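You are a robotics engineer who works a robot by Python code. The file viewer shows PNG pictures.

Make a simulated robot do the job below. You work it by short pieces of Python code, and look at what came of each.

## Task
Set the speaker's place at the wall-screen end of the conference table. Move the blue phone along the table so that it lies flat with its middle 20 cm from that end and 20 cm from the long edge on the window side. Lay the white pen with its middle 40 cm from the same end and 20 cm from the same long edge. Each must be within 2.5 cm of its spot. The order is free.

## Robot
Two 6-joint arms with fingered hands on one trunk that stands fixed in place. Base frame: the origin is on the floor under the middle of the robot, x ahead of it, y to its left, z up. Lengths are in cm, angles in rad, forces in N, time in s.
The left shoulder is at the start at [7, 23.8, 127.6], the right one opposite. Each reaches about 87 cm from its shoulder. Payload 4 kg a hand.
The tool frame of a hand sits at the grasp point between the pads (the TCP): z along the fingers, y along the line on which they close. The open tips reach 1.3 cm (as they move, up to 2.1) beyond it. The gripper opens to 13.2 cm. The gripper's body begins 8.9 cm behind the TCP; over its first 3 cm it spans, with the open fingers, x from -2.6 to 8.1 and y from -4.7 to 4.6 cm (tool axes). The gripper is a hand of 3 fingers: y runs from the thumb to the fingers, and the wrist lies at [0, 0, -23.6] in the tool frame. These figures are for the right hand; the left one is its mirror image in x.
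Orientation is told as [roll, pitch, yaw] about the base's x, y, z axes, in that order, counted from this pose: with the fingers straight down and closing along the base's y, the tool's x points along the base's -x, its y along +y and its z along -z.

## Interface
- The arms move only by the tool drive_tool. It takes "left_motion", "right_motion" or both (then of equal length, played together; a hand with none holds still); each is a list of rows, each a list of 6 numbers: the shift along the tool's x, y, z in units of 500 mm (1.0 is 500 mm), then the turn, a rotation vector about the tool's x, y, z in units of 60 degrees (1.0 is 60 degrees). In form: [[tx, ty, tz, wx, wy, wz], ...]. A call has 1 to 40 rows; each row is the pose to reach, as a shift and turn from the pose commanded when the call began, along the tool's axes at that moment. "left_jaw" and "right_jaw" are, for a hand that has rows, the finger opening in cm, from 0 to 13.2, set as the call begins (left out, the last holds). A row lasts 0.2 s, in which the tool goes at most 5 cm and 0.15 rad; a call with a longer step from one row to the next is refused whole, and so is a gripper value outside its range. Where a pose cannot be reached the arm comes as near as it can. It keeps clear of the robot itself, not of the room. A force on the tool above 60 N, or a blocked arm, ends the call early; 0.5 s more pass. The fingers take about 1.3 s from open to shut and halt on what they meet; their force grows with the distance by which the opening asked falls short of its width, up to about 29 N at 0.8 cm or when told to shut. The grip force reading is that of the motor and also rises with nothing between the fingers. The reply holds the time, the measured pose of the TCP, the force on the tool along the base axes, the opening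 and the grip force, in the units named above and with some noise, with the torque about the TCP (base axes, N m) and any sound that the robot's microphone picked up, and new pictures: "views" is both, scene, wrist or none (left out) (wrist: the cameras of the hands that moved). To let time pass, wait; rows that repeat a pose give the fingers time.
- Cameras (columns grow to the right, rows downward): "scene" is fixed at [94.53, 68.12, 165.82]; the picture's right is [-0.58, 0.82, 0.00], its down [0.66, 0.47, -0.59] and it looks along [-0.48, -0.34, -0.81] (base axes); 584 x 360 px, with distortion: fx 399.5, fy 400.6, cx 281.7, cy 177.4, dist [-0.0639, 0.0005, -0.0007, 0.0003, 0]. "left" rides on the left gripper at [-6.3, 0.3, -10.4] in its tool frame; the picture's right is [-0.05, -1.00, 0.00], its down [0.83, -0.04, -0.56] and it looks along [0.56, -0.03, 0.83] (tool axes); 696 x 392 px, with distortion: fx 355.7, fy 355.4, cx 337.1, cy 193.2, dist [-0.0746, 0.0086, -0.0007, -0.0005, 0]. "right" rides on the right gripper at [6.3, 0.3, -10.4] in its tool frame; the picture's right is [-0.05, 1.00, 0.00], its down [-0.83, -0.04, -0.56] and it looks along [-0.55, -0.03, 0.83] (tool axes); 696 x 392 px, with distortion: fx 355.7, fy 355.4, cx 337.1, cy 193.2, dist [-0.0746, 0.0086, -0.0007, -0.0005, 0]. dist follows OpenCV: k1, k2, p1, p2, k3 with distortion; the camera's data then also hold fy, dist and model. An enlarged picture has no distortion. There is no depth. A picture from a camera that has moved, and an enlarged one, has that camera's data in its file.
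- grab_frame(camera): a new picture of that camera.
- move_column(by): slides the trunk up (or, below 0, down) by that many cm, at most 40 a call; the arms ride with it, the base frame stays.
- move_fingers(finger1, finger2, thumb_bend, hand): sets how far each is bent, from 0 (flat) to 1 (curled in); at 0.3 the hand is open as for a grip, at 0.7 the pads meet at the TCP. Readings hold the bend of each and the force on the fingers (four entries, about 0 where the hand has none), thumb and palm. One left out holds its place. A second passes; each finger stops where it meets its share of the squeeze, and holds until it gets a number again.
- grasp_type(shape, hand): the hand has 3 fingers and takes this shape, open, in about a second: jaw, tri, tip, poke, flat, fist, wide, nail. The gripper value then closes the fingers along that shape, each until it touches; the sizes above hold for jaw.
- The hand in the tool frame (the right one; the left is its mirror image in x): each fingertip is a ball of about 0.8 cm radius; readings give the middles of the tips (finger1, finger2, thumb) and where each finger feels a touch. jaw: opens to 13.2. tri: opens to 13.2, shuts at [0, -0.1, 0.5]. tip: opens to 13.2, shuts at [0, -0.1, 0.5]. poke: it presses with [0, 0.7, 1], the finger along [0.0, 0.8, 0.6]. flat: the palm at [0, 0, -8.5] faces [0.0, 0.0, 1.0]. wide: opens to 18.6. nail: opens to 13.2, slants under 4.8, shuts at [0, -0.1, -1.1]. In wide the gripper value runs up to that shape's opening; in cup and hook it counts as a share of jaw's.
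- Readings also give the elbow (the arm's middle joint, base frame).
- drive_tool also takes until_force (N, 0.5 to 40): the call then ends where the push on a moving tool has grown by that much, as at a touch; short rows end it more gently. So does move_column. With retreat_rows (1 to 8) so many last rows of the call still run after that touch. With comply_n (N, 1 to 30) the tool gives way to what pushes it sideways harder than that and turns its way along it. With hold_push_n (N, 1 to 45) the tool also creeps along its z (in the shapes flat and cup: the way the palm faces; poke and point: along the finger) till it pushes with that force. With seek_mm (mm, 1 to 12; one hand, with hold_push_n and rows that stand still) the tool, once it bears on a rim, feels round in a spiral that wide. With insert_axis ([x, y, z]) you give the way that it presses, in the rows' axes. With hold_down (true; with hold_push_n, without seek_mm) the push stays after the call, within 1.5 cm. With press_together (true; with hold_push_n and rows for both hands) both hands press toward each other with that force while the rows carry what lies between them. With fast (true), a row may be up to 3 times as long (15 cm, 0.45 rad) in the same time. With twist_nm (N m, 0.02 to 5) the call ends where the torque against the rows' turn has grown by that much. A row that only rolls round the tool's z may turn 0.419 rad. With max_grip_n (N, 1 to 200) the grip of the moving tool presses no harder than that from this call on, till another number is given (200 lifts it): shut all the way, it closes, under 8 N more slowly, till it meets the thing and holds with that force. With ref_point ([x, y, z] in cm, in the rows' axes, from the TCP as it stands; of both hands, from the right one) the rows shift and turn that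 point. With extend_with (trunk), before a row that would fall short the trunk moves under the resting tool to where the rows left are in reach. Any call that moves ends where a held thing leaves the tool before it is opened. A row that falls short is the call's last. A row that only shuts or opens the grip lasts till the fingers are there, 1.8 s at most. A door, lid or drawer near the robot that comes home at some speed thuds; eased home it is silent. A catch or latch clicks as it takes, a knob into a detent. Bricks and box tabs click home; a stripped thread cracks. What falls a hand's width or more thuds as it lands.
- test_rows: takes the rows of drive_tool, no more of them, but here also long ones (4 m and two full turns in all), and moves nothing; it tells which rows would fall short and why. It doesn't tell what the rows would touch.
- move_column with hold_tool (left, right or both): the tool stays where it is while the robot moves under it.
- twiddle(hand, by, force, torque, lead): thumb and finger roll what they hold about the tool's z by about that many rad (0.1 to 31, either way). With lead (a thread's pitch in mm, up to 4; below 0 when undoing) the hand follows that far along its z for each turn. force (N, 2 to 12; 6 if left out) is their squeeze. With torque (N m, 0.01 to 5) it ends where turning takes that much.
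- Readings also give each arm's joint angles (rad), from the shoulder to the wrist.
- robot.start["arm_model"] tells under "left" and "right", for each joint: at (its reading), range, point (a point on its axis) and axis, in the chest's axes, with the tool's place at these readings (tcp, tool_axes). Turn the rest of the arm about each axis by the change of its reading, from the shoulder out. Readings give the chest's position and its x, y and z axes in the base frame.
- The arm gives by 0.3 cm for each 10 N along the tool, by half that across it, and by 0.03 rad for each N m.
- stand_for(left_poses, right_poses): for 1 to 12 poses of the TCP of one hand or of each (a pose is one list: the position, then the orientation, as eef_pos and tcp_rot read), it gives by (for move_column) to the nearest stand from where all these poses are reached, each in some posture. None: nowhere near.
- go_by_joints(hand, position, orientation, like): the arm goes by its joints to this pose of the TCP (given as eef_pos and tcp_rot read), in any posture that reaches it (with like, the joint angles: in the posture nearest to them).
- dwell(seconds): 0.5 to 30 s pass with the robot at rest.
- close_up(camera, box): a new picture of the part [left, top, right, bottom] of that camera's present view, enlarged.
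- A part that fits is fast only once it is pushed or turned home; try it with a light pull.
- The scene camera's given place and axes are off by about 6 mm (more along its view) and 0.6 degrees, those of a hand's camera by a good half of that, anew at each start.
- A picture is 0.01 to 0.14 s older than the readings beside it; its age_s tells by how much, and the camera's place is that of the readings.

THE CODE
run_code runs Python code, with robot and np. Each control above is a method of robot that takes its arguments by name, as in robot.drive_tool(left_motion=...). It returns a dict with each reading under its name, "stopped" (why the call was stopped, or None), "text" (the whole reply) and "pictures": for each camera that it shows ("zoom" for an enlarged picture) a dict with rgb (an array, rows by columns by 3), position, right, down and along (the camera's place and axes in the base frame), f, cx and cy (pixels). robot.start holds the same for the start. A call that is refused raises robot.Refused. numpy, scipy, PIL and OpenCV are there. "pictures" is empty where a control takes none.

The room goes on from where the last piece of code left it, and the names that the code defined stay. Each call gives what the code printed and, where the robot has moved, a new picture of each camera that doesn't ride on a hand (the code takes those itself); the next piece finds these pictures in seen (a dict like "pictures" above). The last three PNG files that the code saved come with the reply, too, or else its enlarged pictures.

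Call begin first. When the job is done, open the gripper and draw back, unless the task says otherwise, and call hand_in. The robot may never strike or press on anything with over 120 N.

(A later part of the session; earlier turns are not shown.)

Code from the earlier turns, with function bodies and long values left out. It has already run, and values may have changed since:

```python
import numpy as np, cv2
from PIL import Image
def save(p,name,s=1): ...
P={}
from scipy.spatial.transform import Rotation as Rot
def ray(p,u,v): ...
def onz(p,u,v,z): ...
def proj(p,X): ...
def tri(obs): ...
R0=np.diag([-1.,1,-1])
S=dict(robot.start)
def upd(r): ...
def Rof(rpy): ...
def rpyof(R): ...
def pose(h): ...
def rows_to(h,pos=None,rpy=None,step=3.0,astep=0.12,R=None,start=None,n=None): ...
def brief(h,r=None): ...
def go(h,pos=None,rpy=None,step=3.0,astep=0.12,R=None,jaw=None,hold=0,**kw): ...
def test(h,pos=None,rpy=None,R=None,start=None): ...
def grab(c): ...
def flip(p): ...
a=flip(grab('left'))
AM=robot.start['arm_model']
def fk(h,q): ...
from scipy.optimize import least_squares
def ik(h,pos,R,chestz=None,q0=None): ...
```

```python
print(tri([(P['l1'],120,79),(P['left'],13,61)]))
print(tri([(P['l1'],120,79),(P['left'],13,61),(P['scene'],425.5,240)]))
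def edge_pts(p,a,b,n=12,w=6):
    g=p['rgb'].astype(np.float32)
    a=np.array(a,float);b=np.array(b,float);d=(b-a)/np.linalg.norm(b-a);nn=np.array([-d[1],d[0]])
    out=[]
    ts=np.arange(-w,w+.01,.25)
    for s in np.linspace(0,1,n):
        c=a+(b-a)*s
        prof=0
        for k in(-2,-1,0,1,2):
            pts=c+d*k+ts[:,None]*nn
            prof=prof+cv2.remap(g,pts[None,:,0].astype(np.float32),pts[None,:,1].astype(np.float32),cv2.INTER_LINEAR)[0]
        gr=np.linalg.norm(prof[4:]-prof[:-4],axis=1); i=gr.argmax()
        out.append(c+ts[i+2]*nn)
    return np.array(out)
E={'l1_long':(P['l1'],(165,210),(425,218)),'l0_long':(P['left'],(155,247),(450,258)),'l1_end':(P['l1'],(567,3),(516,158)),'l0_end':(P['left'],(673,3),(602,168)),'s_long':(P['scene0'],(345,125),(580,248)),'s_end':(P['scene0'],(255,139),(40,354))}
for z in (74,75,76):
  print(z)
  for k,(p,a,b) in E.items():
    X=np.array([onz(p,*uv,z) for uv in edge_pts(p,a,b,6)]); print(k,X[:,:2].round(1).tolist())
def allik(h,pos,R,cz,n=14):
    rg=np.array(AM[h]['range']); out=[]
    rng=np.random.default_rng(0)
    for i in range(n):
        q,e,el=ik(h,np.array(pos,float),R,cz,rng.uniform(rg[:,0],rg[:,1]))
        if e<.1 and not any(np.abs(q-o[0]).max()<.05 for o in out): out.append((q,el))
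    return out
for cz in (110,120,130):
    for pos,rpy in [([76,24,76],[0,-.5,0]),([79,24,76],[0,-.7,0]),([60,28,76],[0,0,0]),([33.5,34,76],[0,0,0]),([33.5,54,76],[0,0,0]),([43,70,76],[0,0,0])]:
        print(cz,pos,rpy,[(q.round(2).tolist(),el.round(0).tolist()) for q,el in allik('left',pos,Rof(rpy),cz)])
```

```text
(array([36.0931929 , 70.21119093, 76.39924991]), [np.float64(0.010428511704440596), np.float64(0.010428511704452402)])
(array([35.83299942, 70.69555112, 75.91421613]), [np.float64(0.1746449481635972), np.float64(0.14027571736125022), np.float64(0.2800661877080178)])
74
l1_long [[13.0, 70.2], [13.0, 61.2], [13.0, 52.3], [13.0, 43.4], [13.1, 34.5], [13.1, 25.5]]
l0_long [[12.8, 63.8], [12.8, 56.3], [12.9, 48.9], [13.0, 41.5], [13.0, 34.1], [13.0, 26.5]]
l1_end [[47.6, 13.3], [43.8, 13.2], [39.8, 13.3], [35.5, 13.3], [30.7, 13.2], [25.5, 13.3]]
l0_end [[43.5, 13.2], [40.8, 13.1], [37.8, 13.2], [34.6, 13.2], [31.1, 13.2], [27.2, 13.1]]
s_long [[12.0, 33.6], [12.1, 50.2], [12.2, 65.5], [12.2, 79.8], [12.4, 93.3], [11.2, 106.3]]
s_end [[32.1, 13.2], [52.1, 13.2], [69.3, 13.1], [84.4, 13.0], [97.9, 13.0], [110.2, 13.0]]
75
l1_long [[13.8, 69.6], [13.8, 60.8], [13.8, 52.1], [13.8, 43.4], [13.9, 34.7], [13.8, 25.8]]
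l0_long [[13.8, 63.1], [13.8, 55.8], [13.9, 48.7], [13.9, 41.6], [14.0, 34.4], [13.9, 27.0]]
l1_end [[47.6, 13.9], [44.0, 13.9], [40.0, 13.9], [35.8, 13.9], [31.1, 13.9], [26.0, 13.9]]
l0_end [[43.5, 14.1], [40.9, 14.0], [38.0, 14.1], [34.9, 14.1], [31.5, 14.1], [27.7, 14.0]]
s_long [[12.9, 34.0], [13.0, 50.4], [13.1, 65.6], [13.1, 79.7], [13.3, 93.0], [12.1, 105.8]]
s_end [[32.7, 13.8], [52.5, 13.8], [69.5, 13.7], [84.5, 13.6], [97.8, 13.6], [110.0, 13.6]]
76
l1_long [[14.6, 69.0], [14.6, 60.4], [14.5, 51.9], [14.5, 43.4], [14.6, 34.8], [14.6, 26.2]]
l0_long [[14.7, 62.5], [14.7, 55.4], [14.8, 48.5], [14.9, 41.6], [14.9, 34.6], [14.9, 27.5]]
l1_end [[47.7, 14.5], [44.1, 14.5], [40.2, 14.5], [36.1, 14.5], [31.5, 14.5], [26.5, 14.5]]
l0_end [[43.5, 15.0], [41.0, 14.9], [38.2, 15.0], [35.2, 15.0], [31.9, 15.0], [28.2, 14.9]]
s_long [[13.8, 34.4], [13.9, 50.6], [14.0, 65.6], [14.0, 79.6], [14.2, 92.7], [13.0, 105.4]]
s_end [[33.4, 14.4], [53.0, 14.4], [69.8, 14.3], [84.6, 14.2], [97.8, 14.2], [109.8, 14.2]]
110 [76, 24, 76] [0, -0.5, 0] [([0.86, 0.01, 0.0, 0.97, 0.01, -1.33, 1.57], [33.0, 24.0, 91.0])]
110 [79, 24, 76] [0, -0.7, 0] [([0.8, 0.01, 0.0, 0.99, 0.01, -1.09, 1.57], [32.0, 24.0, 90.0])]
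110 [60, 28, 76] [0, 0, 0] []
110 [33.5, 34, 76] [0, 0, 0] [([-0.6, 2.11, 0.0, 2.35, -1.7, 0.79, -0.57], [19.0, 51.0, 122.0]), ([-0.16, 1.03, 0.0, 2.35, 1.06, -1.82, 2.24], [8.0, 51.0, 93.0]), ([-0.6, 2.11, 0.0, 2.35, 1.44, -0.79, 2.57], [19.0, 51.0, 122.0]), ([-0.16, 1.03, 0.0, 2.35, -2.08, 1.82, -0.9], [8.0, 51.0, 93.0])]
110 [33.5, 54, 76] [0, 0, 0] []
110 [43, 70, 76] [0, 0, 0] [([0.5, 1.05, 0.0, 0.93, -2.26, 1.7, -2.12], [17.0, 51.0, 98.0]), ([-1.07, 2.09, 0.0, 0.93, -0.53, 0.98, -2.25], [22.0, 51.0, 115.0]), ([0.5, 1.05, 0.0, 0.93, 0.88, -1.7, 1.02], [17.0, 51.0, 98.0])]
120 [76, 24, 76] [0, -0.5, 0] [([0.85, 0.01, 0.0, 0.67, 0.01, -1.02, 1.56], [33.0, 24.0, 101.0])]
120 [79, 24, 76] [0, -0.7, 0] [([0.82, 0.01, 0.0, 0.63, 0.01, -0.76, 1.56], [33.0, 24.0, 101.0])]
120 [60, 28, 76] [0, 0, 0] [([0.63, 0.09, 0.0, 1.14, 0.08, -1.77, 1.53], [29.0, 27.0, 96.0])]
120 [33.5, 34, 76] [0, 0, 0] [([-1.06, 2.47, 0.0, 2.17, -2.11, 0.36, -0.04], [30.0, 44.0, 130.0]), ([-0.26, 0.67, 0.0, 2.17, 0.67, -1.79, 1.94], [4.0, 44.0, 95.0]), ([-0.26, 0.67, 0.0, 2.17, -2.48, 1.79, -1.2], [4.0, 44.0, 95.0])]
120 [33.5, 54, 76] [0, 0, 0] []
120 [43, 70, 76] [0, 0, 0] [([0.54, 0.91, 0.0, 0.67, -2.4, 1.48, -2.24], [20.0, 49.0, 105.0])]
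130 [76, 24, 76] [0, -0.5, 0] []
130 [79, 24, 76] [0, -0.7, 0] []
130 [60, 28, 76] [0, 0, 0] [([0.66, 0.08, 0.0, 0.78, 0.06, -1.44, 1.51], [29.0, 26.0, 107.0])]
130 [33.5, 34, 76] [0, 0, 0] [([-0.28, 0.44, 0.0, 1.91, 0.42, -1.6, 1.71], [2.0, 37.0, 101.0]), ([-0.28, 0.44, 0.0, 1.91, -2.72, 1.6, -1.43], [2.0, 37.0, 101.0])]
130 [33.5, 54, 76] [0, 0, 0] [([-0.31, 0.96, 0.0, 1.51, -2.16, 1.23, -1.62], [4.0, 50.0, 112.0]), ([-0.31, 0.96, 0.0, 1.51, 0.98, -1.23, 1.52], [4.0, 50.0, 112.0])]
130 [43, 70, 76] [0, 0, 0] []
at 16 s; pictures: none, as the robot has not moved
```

```python
print(onz(P['scene0'],68,41,85),onz(P['scene0'],68,41,80))
go('right',[48,-32,124],[0,-0.4,0])
print(S['right_elbow'])
sol=allik('left',[52,32,116],Rof([0,-.6,0]),S['chest position'][2]); print(sol)
q=[s[0] for s in sol if s[0][1]<1.5 and s[0][5]<0][0]
r=upd(robot.go_by_joints(hand='left',position=[52,32,116],orientation=[0,-.6,0],like=list(q))); print(r['text'])
```

```text
[ 41.21501926 -60.79007732  85.        ] [ 37.91664134 -68.76521202  80.        ]
right t 16.4 pos [46.18, -34.53, 118.54] rot [0.012, -0.292, -0.115] F [-0.5, -0.2, -0.5] w 13.22 gf 0.1 stopped None
['right hand out of reach, approached as far as the arm can: row 2 (row 2: joint 5 at its end (1 is at the shoulder); short by 1.1 cm and 0.017 rad)', "right joints allow a turn about the tool's z of: [4.014, -1.92]"]
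[15.68, -44.95, 122.98]
[(array([ 0.10786723,  0.55539933,  0.        ,  2.20181791, -2.65638278,
        1.63249069, -1.25351232]), array([ 13.07164063,  40.53986972, 118.84772819])), (array([ 0.10806821,  0.55624253,  0.        ,  2.20143008,  0.48586713,
       -1.63225915,  1.88824221]), array([ 13.07545164,  40.56281749, 118.86311558]))]
t: 20.9
left_eef_pos: [52.01, 31.91, 116.06]
left_tcp_rot: [-0.002, -0.599, 0.001]
left_wrist_force: [-0.3, -0.2, -0.6]
left_wrist_torque: [0.01, 0.02, 0.0]
left_gripper_width: 13.18
left_gripper_force: 0.1
left_shape: jaw
left_bend: [0.3, 0.3, 0.3]
left_finger forces: [0.1, 0.0, 0.0, 0.0, 0.1, 0.0]
left_fingertips: [[-1.17, 7.31, 0.57], [1.19, 7.44, 0.49], [0.0, -7.5, 0.38]]
left_joint angles: [0.106, 0.553, 0.0, 2.21, 0.482, -1.634, 1.89]
left_elbow: [13.11, 40.37, 119.09]
right_eef_pos: [46.3, -34.57, 118.52]
right_tcp_rot: [0.012, -0.292, -0.115]
right_wrist_force: [0.8, 0.5, -0.2]
right_wrist_torque: [-0.03, 0.03, 0.02]
right_gripper_width: 13.22
right_gripper_force: 0.1
right_shape: jaw
right_bend: [0.3, 0.3, 0.3]
right_finger forces: [0.0, 0.1, 0.0, 0.0, 0.0, 0.0]
right_fingertips: [[1.18, 7.45, 0.51], [-1.13, 7.44, 0.54], [0.01, -7.54, 0.41]]
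right_joint angles: [0.244, 0.709, 0.0, 2.203, 0.771, -2.0, -1.033]
right_elbow: [15.54, -44.86, 122.97]
trunk travel left (down, up): [-90.1, 3.9]
chest position: [0.27, 0.01, 145.64]
chest axes: [[1.0, 0.0, -0.002], [0.0, 1.0, 0.0002], [0.002, -0.0002, 1.0]]
at 21 s; pictures: scene
```

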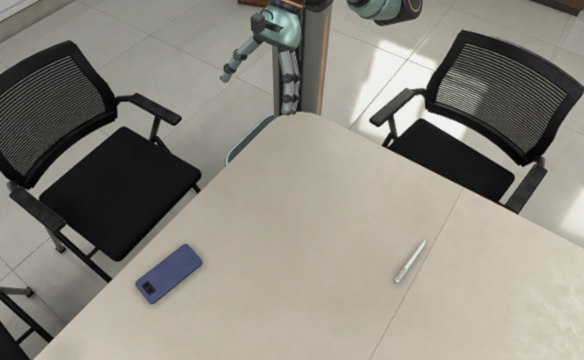

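```python
r=upd(robot.move_column(by=-22)); brief('left'); brief('right'); print(S['chest position'],S['left_elbow'],S['right_elbow'])
test('left',[77,24,90],[0,-.7,0])
go('left',[77,24,90],[0,-.7,0])
P['l2']=grab('left'); save(P['l2'],'a.png',2)
z=robot.close_up(camera='scene',box=[120,230,220,320])['pictures']['zoom']; P['z1']=z; save(z,'b.png'); print(z['rgb'].shape,{k:v for k,v in z.items() if k!='rgb'})
```

```text
left t 24.1 pos [51.92, 31.95, 94.05] rot [-0.001, -0.602, 0.001] F [0.7, 0.7, 0.0] w 13.18 gf 0.1 stopped None
right t 24.1 pos [46.27, -34.65, 96.59] rot [0.012, -0.292, -0.115] F [0.2, -0.5, -0.3] w 13.22 gf 0.0 stopped None
[0.2, -0.01, 123.48] [12.68, 40.81, 96.99] [16.19, -44.47, 100.67]
every row is in reach
left fingertips at the last pose, as now bent (base frame): [[78.3, 31.4, 90.3], [76.5, 31.4, 88.7], [77.3, 16.5, 89.6]]
left t 26.5 pos [77.03, 23.95, 89.83] rot [0.004, -0.692, -0.002] F [0.6, 0.0, 0.9] w 13.18 gf 0.0 stopped None
["left joints allow a turn about the tool's z of: [4.538, -1.396]"]
(359, 584, 3) {'position': array([ 94.53,  68.12, 165.82]), 'right': array([-0.5788,  0.8155,  0.    ]), 'down': array([ 0.6569,  0.4662, -0.5926]), 'along': array([-0.4833, -0.343 , -0.8055]), 'f': 1551.0, 'cx': 732.5, 'cy': -204.4, 'age_s': 0.082}
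at 27 s; pictures: scene, a.png, b.png
```

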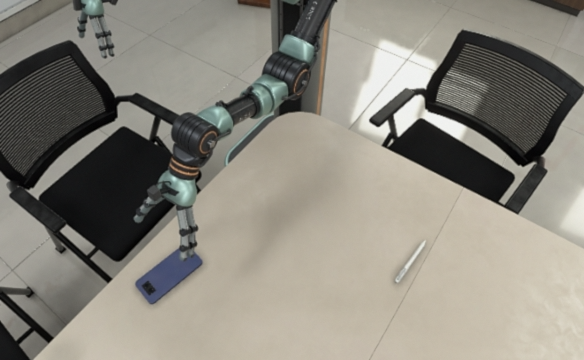

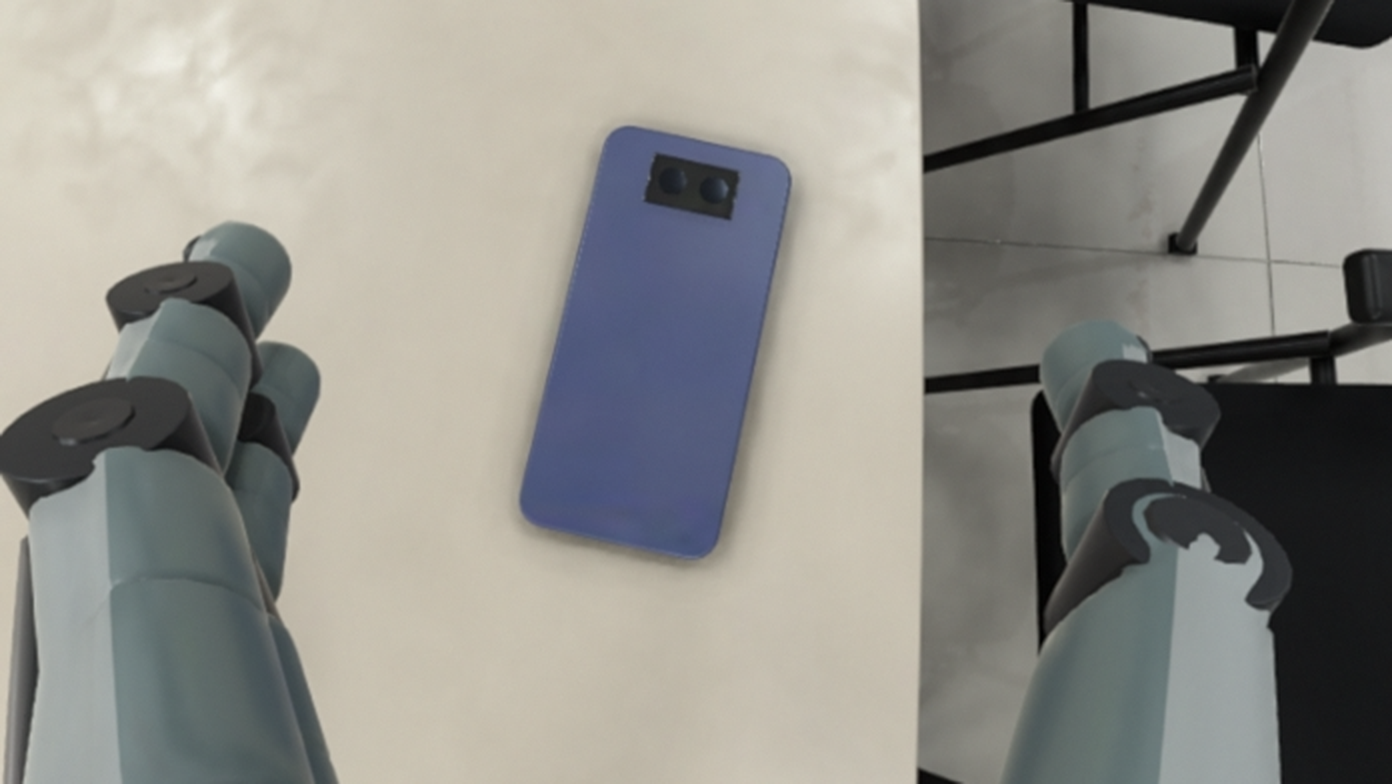

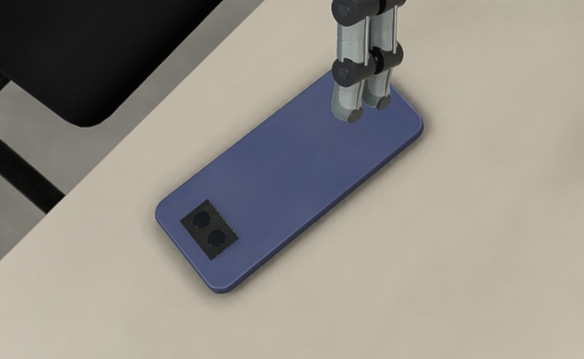

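```python
def phone(p,z=75.9):
    im=p['rgb'].astype(int)
    m=((im[...,2]-im[...,0]>14)&(im[...,2]-im[...,1]>12)).astype(np.uint8)
    m=cv2.morphologyEx(m,cv2.MORPH_OPEN,np.ones((3,3),np.uint8))
    cs,_=cv2.findContours(m,cv2.RETR_EXTERNAL,cv2.CHAIN_APPROX_NONE)
    c=max(cs,key=cv2.contourArea)[:,0]
    X=np.array([onz(p,*uv,z)[:2] for uv in c],np.float32)
    (cx,cy),(a,b),an=cv2.minAreaRect(X)
    if a<b: a,b=b,a; an+=90
    an=(an+90)%180-90
    return np.round([cx,cy,a,b,np.radians(an)],3)
print(phone(P['l2']),phone(P['scene0']),phone(P['z1']))
print([onz(P['l2'],*uv,75).round(2) for uv in edge_pts(P['l2'],(459,5),(459,370),5)])
for sh in('tri','nail','tip'):
    r=upd(robot.grasp_type(shape=sh,hand='left')); print(sh,S['left_fingertips'],S['left_gripper_width'])
    go('left',jaw=7.3,hold=4); print(S['left_fingertips'],S['left_bend'])
save(grab('left'),'a.png',2)
```

```text
[79.807 24.247 15.454  7.287 -0.175] [79.227 24.037 15.339  7.262 -0.178] [79.22  24.162 15.482  7.508 -0.18 ]
[array([94.22, 14.06, 75.  ]), array([86.19, 14.03, 75.  ]), array([78.83, 13.98, 75.  ]), array([71.88, 14.  , 75.  ]), array([65.09, 13.99, 75.  ])]
tri [[-1.17, 7.31, 0.57], [1.19, 7.44, 0.49], [0.0, -7.5, 0.38]] 13.18
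left t 30.6 pos [77.18, 23.98, 89.8] rot [0.003, -0.692, -0.002] F [-0.5, 0.0, 0.0] w 7.27 gf 0.0 stopped None
["left joints allow a turn about the tool's z of: [4.538, -1.396]"]
[[-1.26, 4.42, 0.49], [1.25, 4.46, 0.48], [0.01, -4.5, 0.35]] [0.48, 0.48, 0.48]
nail [[-1.17, 7.25, 0.39], [1.23, 7.24, 0.49], [0.02, -7.57, 0.53]] 13.16
left t 33.8 pos [77.16, 24.02, 89.82] rot [0.003, -0.692, -0.002] F [0.3, 0.0, 0.6] w 7.3 gf 0.1 stopped None
["left joints allow a turn about the tool's z of: [4.538, -1.396]"]
[[-1.16, 4.44, 0.47], [1.2, 4.39, 0.48], [-0.03, -4.57, 0.39]] [0.48, 0.48, 0.48]
tip [[-1.19, 7.26, 0.5], [1.21, 7.33, 0.47], [-0.06, -7.38, 0.39]] 13.06
left t 37.3 pos [77.16, 24.02, 89.82] rot [0.003, -0.692, -0.002] F [0.2, -0.2, 0.4] w 7.35 gf 0.1 stopped None
["left joints allow a turn about the tool's z of: [4.538, -1.396]"]
[[-1.23, 4.41, 0.59], [1.18, 4.38, 0.65], [-0.01, -4.62, 0.41]] [0.48, 0.48, 0.48]
at 37 s; pictures: scene, a.png
```

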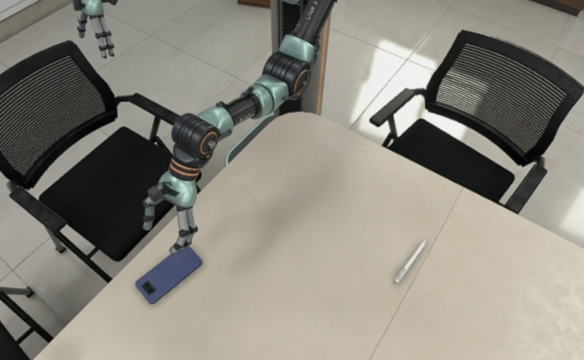

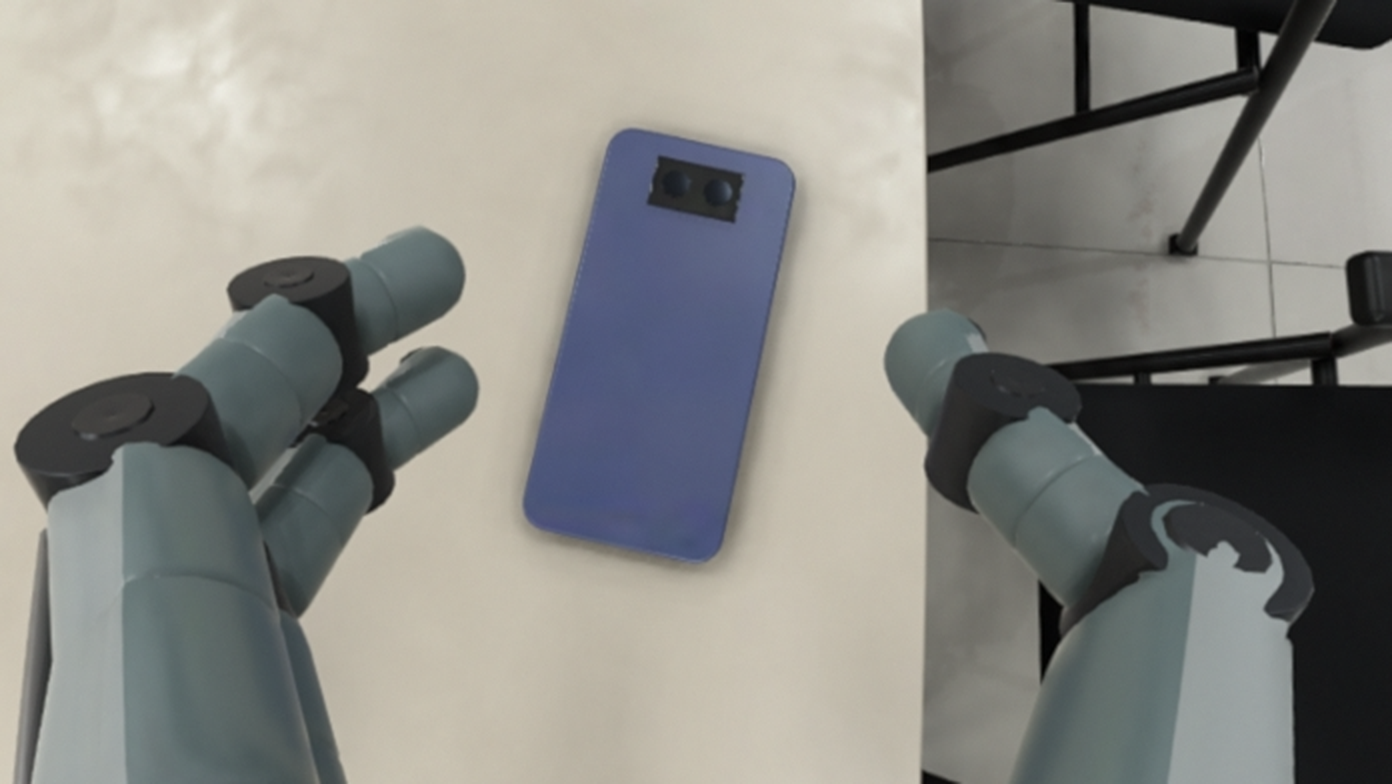

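```python
r=upd(robot.grasp_type(shape='jaw',hand='left'))
r=upd(robot.move_column(by=-2))
Rp=Rof([0,-.62,0])
for pos in ([77,24,77.8],[65,27,77.8],[52,30,77.8]):
    q,e,el=ik('left',np.array(pos),Rp); print(pos,q.round(2),round(e,2),el.round(1))
go('left',[77,24,82],R=Rp,jaw=0.3,hold=6,step=2,max_grip_n=5)
def tips(h):
    p,R=pose(h); return np.array(S[h+'_fingertips'])@R.T+p
print(tips('left').round(2))
r=go('left',[77,24,77],R=Rp,step=0.25,until_force=2.5,views='wrist')
print(r['text']); print(tips('left').round(2))
save(r['pictures']['left'],'a.png',2)
```

```text
[77, 24, 77.8] [ 0.79  0.01  0.    0.74  0.01 -0.91  1.56] 0.0 [ 31.9  23.9 101.3]
[65, 27, 77.8] [ 0.32  0.09  0.    1.49  0.09 -1.19  1.56] 0.0 [19.9 26.5 92.4]
[52, 30, 77.8] [-0.09  0.28  0.    1.96  0.23 -1.24  1.68] 0.0 [ 7.3 32.6 90.9]
left t 41.5 pos [77.15, 24.09, 81.87] rot [-0.001, -0.628, 0.0] F [1.4, 0.2, 0.1] w 7.71 gf 0.0 stopped None
["left joints allow a turn about the tool's z of: [4.538, -1.396]"]
[[78.45 28.41 82.2 ]
 [76.49 28.38 80.7 ]
 [77.45 19.09 81.5 ]]
left t 45.8 pos [76.99, 23.92, 78.01] rot [-0.004, -0.618, 0.001] F [0.0, 0.4, 1.2] w 0.22 gf 0.1 stopped stopped in row 18 (left hand): the force on the tool changed by as much as was asked; the commanded pose now lies on the row's line, as far along as the tool got
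["left joints allow a turn about the tool's z of: [4.538, -1.396]", "stopped in row 18 (left hand): the force on the tool changed by as much as was asked; the commanded pose now lies on the row's line, as far along as the tool got"]
t: 45.8
left_eef_pos: [76.99, 23.92, 78.01]
left_tcp_rot: [-0.004, -0.618, 0.001]
left_wrist_force: [0.0, 0.4, 1.2]
left_wrist_torque: [0.0, 0.02, 0.0]
left_gripper_width: 0.22
left_gripper_force: 0.1
left_shape: jaw
left_bend: [0.69, 0.69, 0.69]
left_finger forces: [0.0, 1.0, 0.0, 0.0, 0.1, 0.0]
left_fingertips: [[-1.24, 1.09, 0.49], [1.17, 0.93, 0.5], [-0.01, -1.12, 0.4]]
left_touch: [-, [1.73, 0.81, 1.5], -]
left_joint angles: [0.771, 0.007, 0.0, 0.785, 0.014, -0.935, 1.564]
left_elbow: [31.55, 24.06, 100.8]
right_eef_pos: [46.14, -34.65, 94.59]
right_tcp_rot: [0.014, -0.292, -0.118]
right_wrist_force: [0.7, 0.8, 0.4]
right_wrist_torque: [-0.01, -0.03, -0.01]
right_gripper_width: 13.22
right_gripper_force: 0.0
right_shape: jaw
right_bend: [0.3, 0.3, 0.3]
right_finger forces: [0.0, 0.0, 0.0, 0.1, 0.1, 0.0]
right_fingertips: [[1.18, 7.45, 0.51], [-1.13, 7.44, 0.54], [0.01, -7.54, 0.41]]
right_joint angles: [0.239, 0.714, 0.0, 2.204, 0.775, -1.995, -1.028]
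right_elbow: [15.72, -44.95, 98.8]
left joints allow a turn about the tool's z of: [4.538, -1.396]
trunk travel left (down, up): [-66.3, 27.7]
chest position: [0.3, -0.08, 121.74]
chest axes: [[1.0, 0.0, -0.0026], [0.0, 1.0, 0.0006], [0.0026, -0.0006, 1.0]]
stopped in row 18 (left hand): the force on the tool changed by as much as was asked; the commanded pose now lies on the row's line, as far along as the tool got
[[78.29 25.01 78.33]
 [76.33 24.85 76.92]
 [77.23 22.8  77.69]]
at 46 s; pictures: scene, a.png
```

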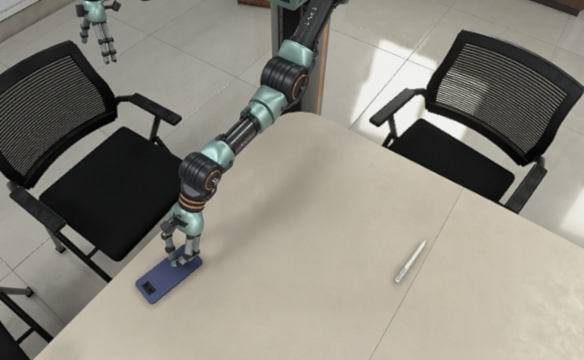

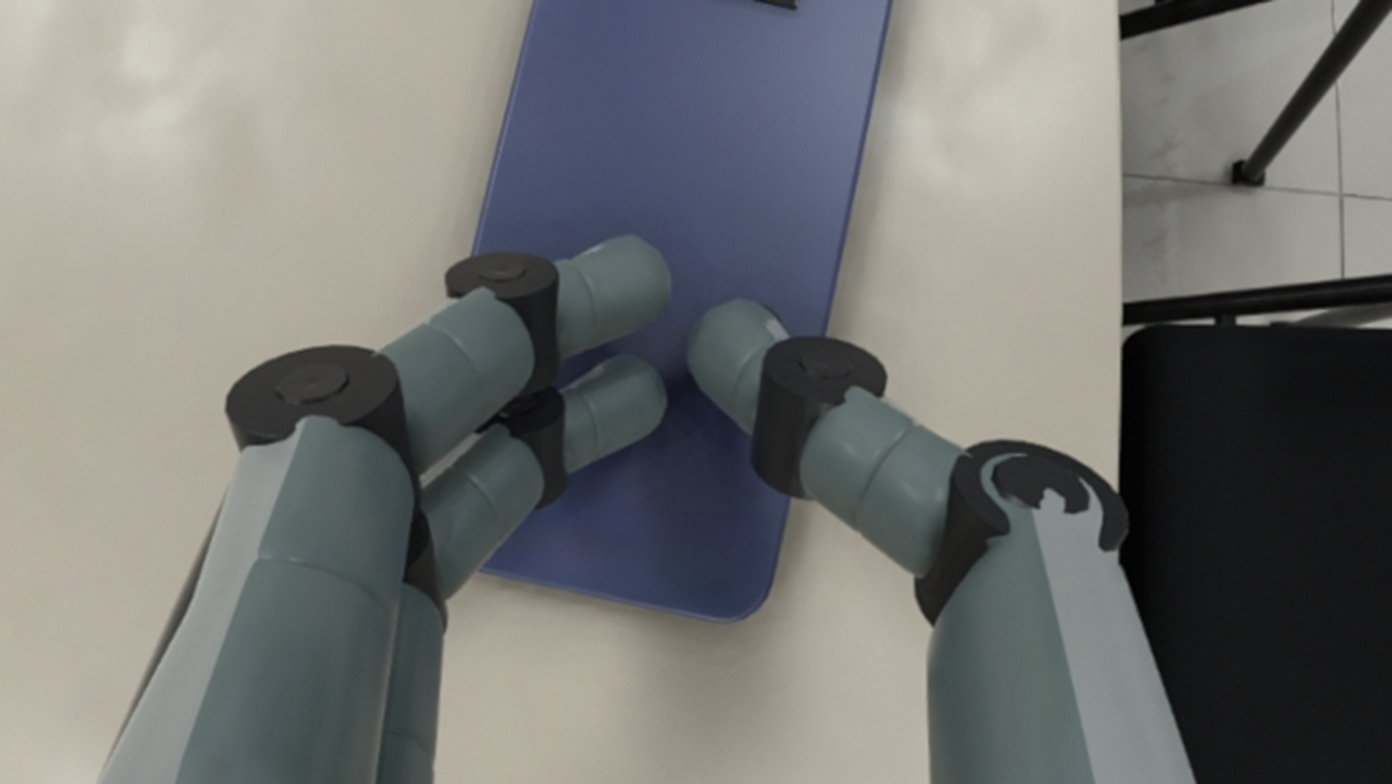

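```python
def slide(h,d,n,push=5,pre=3,**kw):
    p,R=pose(h)
    dt=R.T@np.array(d,float)/50
    rows=[[0]*6]*pre+[list(dt*i/n)+[0,0,0] for i in range(1,n+1)]
    r=upd(robot.drive_tool(**{h+'_motion':rows},hold_push_n=push,insert_axis=list(R.T@np.array([0,0,-1.])),**kw)); brief(h)
    print([l for l in r['text'].split('\n') if not l.startswith(('left_','right_','t:','trunk','chest'))], S[h+'_finger forces'])
    return r
r=slide('left',[-6,1.2,0],12,pre=5,views='both')
save(r['pictures']['left'],'a.png',2)
print(phone(r['pictures']['scene']))
```

```text
left t 49.6 pos [70.96, 25.18, 77.32] rot [-0.006, -0.619, 0.002] F [-0.8, -0.1, 0.4] w 0.22 gf 0.2 stopped None
["left joints allow a turn about the tool's z of: [4.538, -1.396]"] [0.0, 0.1, 0.0, 0.0, 0.1, 0.0]
[79.215 24.029 15.311  7.277 -0.175]
at 50 s; pictures: scene, a.png
```

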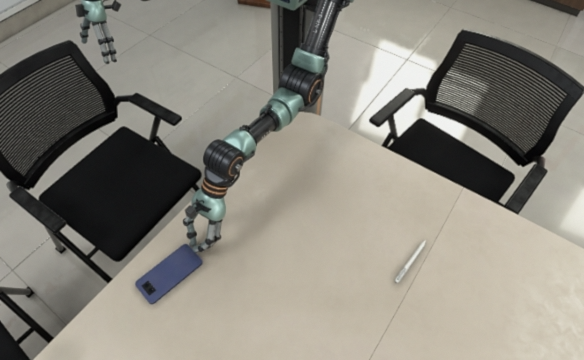

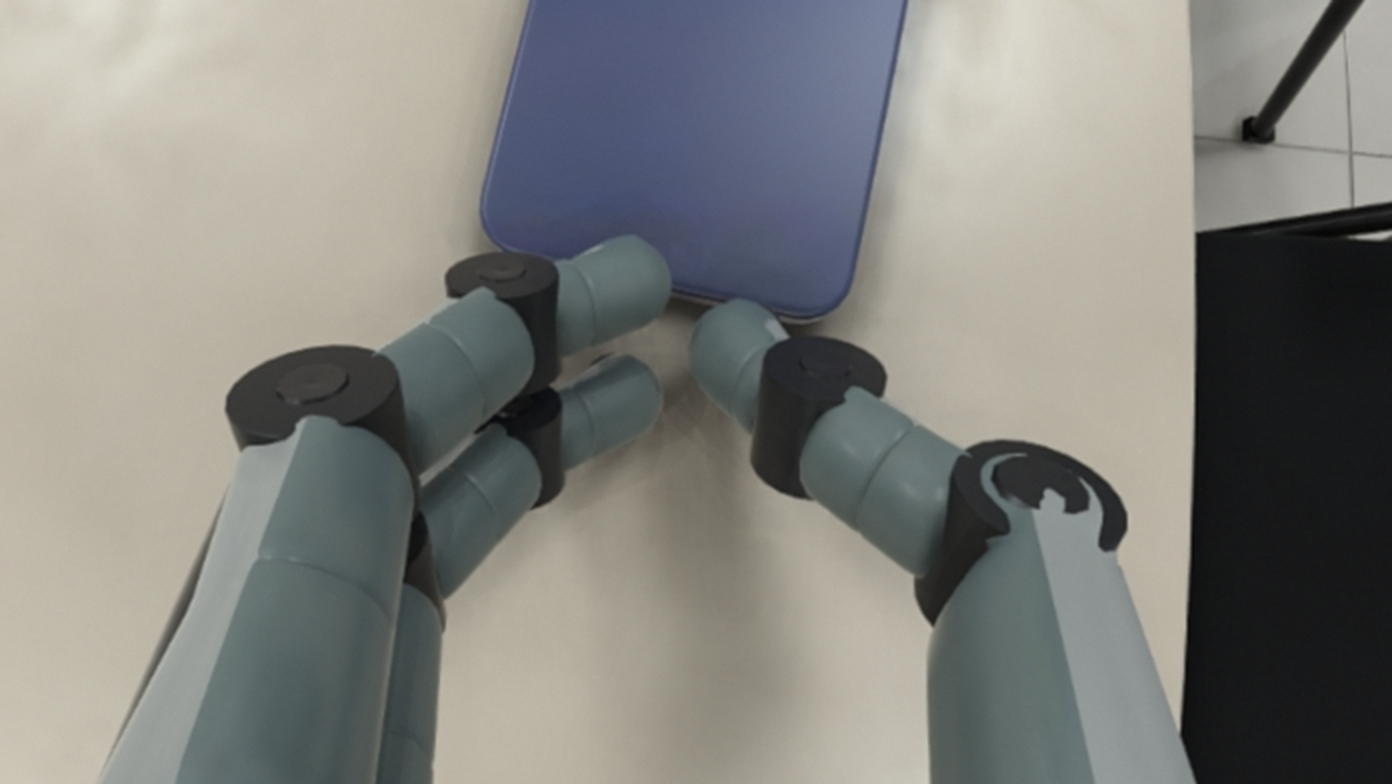

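```python
go('left',[68,25.2,78.3],R=Rp,step=1,max_grip_n=200)
go('left',[68,25.2,76],R=Rp,step=0.2,until_force=2.5)
print(tips('left').round(2),S.get('left_touch'))
go('left',[68,25.2,86],R=Rp,step=2)
r=upd(robot.move_column(by=-7)); brief('right'); print(S['chest position'],S['right_elbow'])
r=upd(robot.grasp_type(shape='jaw',hand='left'))
Rg=Rot.from_euler('z',-0.176).as_matrix()@Rot.from_euler('x',0.05).as_matrix()@Rot.from_euler('y',-.4).as_matrix()@R0
T=np.array([[-1.2,5.4,.5],[1.2,5.4,.5],[0,-5.5,.4]]); print((T@Rg.T).round(2))
for pos in ([76.5,24.8,76.8],[76.5,24.8,81],[65,27,76.8],[60,28,76.8]):
    q,e,el=ik('left',np.array(pos),Rg); print(pos,q.round(2),round(e,2),el.round(1))
```

```text
left t 50.7 pos [67.88, 25.23, 78.43] rot [0.005, -0.617, -0.004] F [-0.1, 0.3, 0.2] w 0.22 gf 0.0 stopped None
["left joints allow a turn about the tool's z of: [4.538, -1.396]"]
left t 53.1 pos [68.11, 25.25, 77.15] rot [0.005, -0.615, -0.004] F [0.0, -0.3, 0.1] w 0.21 gf 0.0 stopped stopped in row 9 (left hand): the force on the tool changed by as much as was asked; the commanded pose now lies on the row's line, as far along as the tool got
["left joints allow a turn about the tool's z of: [4.538, -1.396]", "stopped in row 9 (left hand): the force on the tool changed by as much as was asked; the commanded pose now lies on the row's line, as far along as the tool got"]
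[[69.41 26.34 77.47]
 [67.42 26.11 76.05]
 [68.35 24.13 76.82]] [None, [1.73, 0.81, 1.5], None]
left t 54.4 pos [67.74, 25.09, 85.92] rot [0.002, -0.623, 0.0] F [0.5, -0.1, 0.2] w 0.19 gf 0.0 stopped None
["left joints allow a turn about the tool's z of: [4.538, -1.396]"]
right t 55.8 pos [46.23, -34.69, 87.64] rot [0.013, -0.29, -0.118] F [-0.3, -0.4, 0.4] w 13.22 gf 0.1 stopped None
[0.22, -0.17, 114.71] [15.69, -44.77, 92.23]
[[ 2.22  5.08  0.28]
 [ 0.06  5.52 -0.66]
 [-0.81 -5.42 -0.64]]
[76.5, 24.8, 76.8] [ 1.    0.03  0.    0.62  0.05 -1.22  1.35] 0.0 [ 35.6  24.5 100. ]
[76.5, 24.8, 81] [ 1.    0.03  0.    0.74  0.05 -1.35  1.36] 0.0 [ 35.7  24.6 100.1]
[65, 27, 76.8] [ 0.52  0.1   0.    1.45  0.13 -1.58  1.38] 0.0 [25.6 26.9 88.7]
[60, 28, 76.8] [ 0.38  0.16  0.    1.68  0.18 -1.65  1.41] 0.0 [21.4 28.6 86.4]
at 57 s; pictures: scene
```

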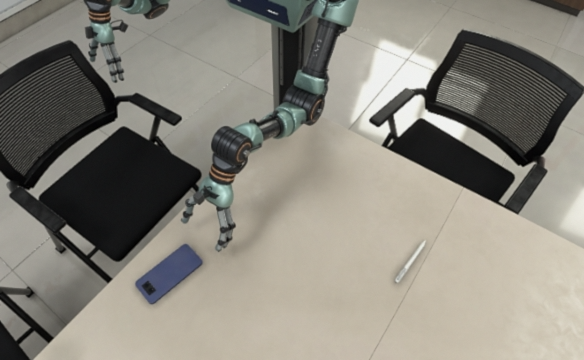

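```python
go('left',[76.4,24.85,82],R=Rg,step=1.5,jaw=9.3,hold=3)
p=grab('left'); print(phone(p)); print(tips('left').round(2))
r=go('left',[76.4,24.85,75.8],R=Rg,step=0.25,until_force=2.5,views='wrist')
print(tips('left').round(2),S.get('left_touch'),S['left_finger forces'])
save(r['pictures']['left'],'a.png',2)
z=robot.close_up(camera='scene',box=[120,220,230,310])['pictures']['zoom']; save(z,'b.png',2)
```

```text
left t 59.3 pos [76.26, 24.72, 81.82] rot [0.052, -0.402, -0.195] F [-0.3, 0.9, 0.0] w 9.09 gf 0.0 stopped None
["left joints allow a turn about the tool's z of: [4.363, -1.571]"]
[78.054 24.667 11.846  7.265 -0.173]
[[78.47 29.84 82.13]
 [76.21 30.22 81.14]
 [75.51 19.26 81.19]]
left t 64.6 pos [76.6, 24.8, 76.76] rot [0.049, -0.402, -0.195] F [0.2, 0.1, 0.4] w 9.1 gf 0.0 stopped stopped in row 24 (left hand): the force on the tool changed by as much as was asked; the commanded pose now lies on the row's line, as far along as the tool got
["left joints allow a turn about the tool's z of: [4.363, -1.571]", "stopped in row 24 (left hand): the force on the tool changed by as much as was asked; the commanded pose now lies on the row's line, as far along as the tool got"]
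[[78.81 29.91 77.05]
 [76.56 30.3  76.07]
 [75.78 19.28 76.18]] [None, None, [0.44, -6.15, 1.28]] [0.0, 0.0, 0.1, 0.0, 0.6, 0.1]
at 65 s; pictures: scene, a.png, b.png
```

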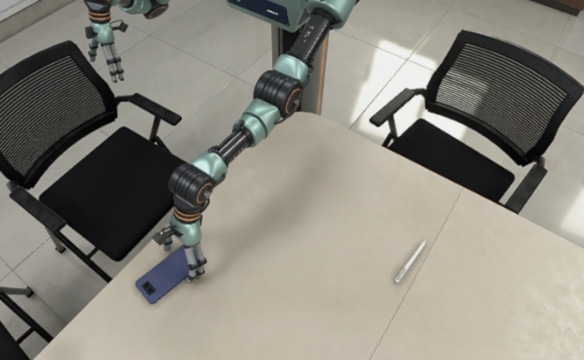

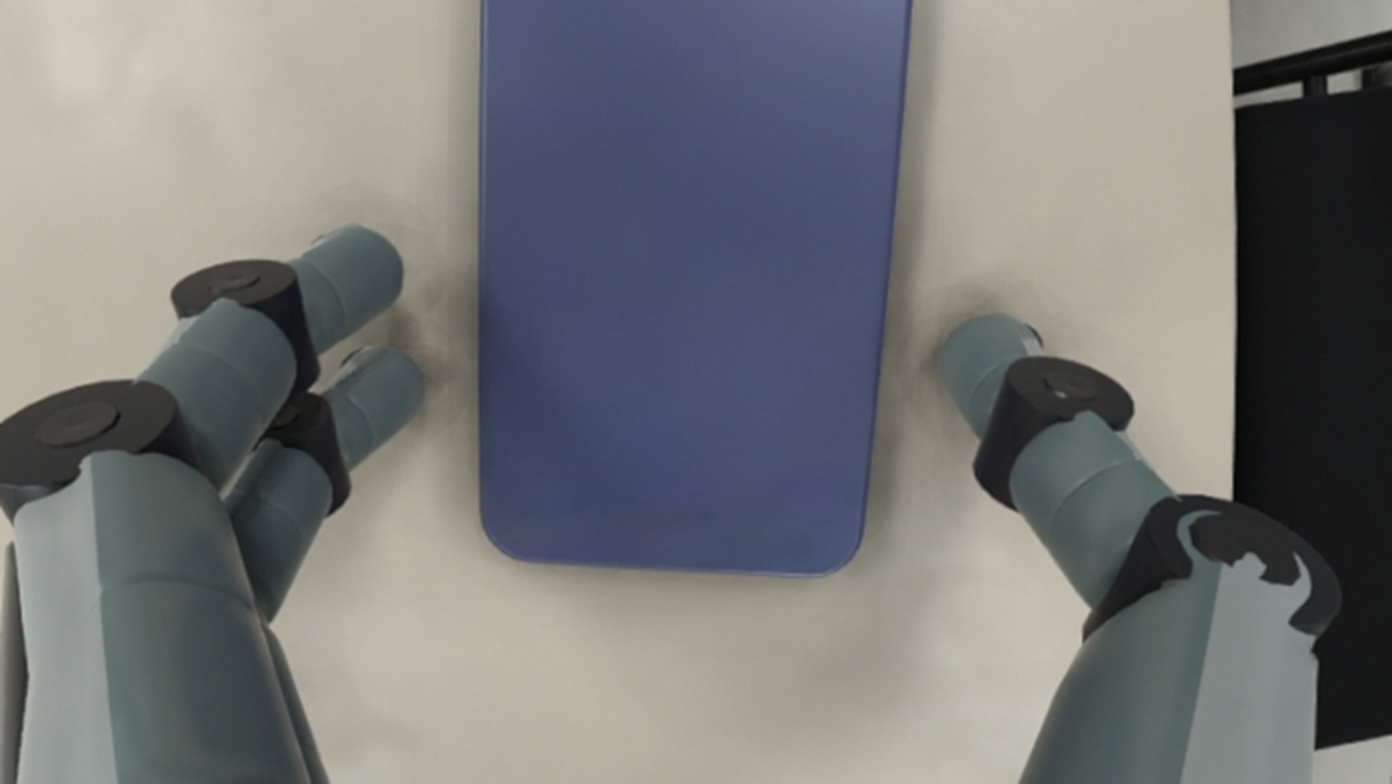

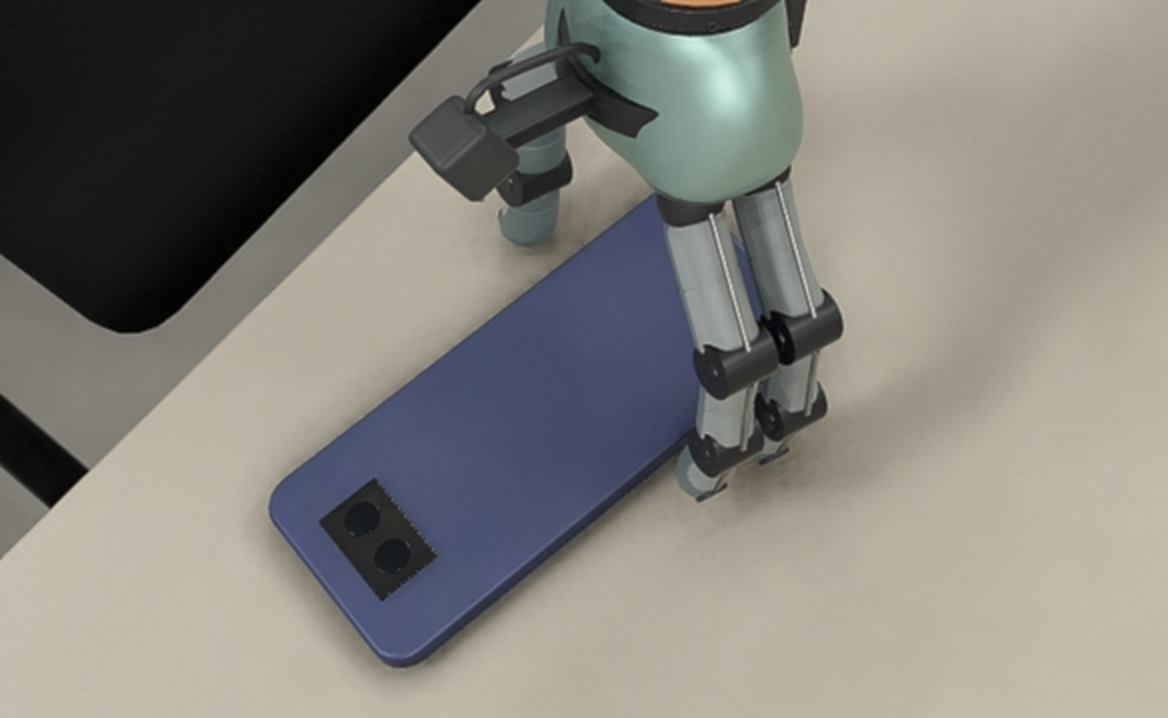

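```python
def still(h,n,jaw=None,**kw):
    a={h+'_motion':[[0]*6]*n}
    if jaw is not None: a[h+'_jaw']=jaw
    r=upd(robot.drive_tool(**a,**kw)); brief(h); print(S.get(h+'_touch'),S[h+'_finger forces']); return r
r=still('left',8,jaw=6.0,max_grip_n=7,views='wrist')
print(tips('left').round(2))
save(r['pictures']['left'],'a.png',2)
```

```text
left t 67.3 pos [76.53, 25.02, 76.77] rot [0.056, -0.402, -0.198] F [0.5, 1.0, 1.0] w 6.37 gf 6.7 stopped None
[None, [1.23, 3.52, 0.7], [0.16, -3.92, 0.74]] [0.0, 6.1, 0.0, 0.0, 5.1, 0.0]
[[78.33 27.8  77.13]
 [76.41 29.24 76.09]
 [75.9  20.6  76.16]]
at 67 s; pictures: scene, a.png
```

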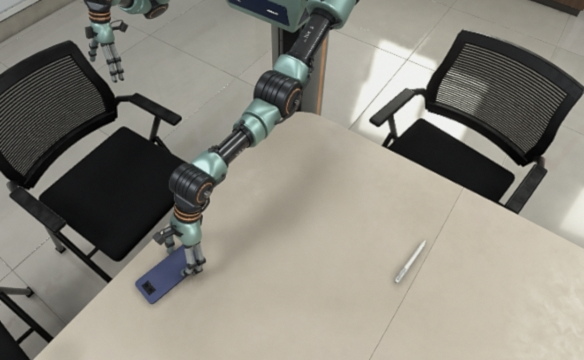

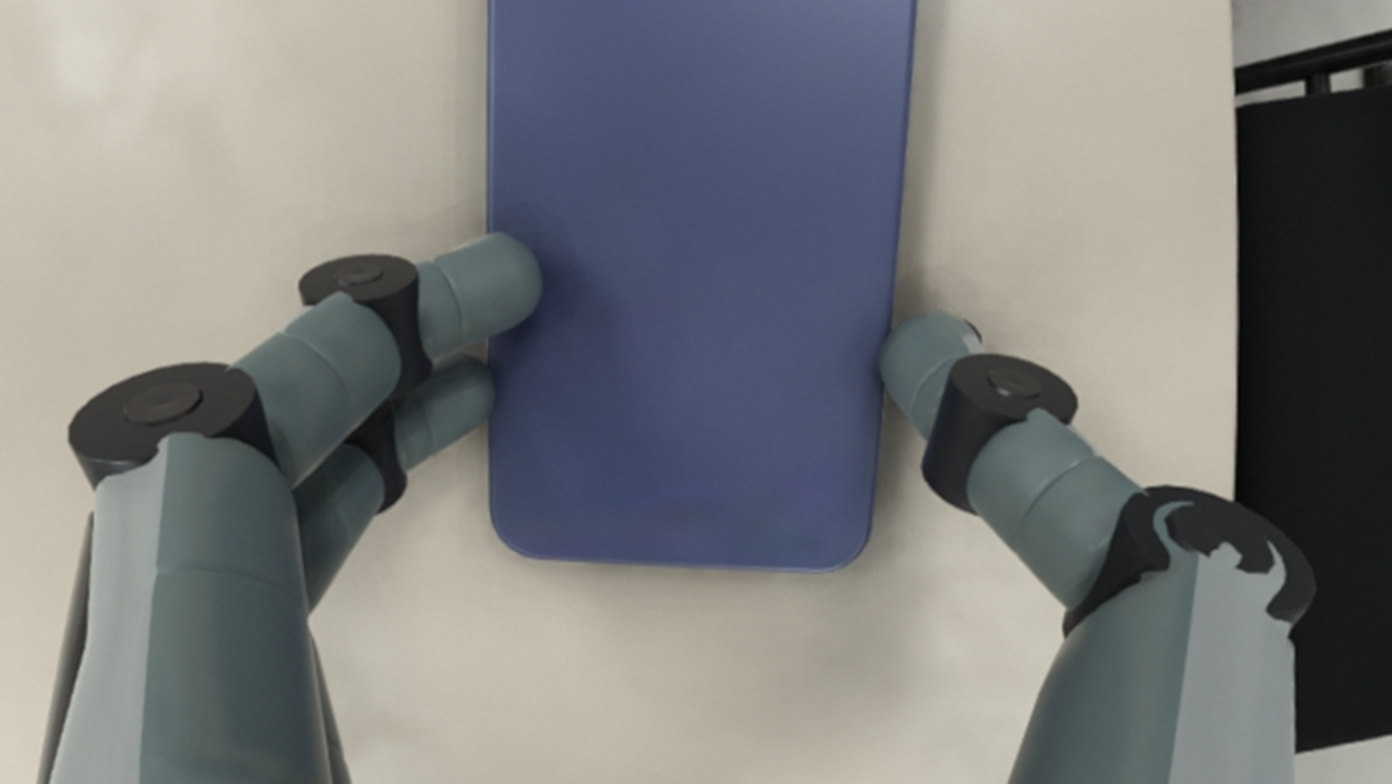

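```python
def shift(h,d,n,R=None,**kw):
    p,Rm=pose(h); R=Rm if R is None else R
    dt=R.T@np.array(d,float)/50
    rows=[list(dt*i/n)+[0,0,0] for i in range(1,n+1)]
    r=upd(robot.drive_tool(**{h+'_motion':rows},**kw)); brief(h)
    print([l for l in r['text'].split('\n') if not l.startswith(('left_','right_','t:','trunk','chest','left joints','right joints'))], S.get(h+'_touch'),S[h+'_finger forces'],'elbow',S[h+'_elbow'])
    return r
r=shift('left',[-6,1.1,0],14,views='wrist')
save(r['pictures']['left'],'a.png',2)
```

```text
left t 70.4 pos [70.53, 26.13, 76.7] rot [0.054, -0.404, -0.196] F [1.2, -0.5, 2.2] w 6.39 gf 7.1 stopped None
[] [None, [1.22, 3.57, 0.8], [0.15, -3.85, 0.65]] [0.1, 5.3, 0.1, 0.0, 5.5, 0.1] elbow [29.92, 25.98, 92.24]
at 70 s; pictures: scene, a.png
```

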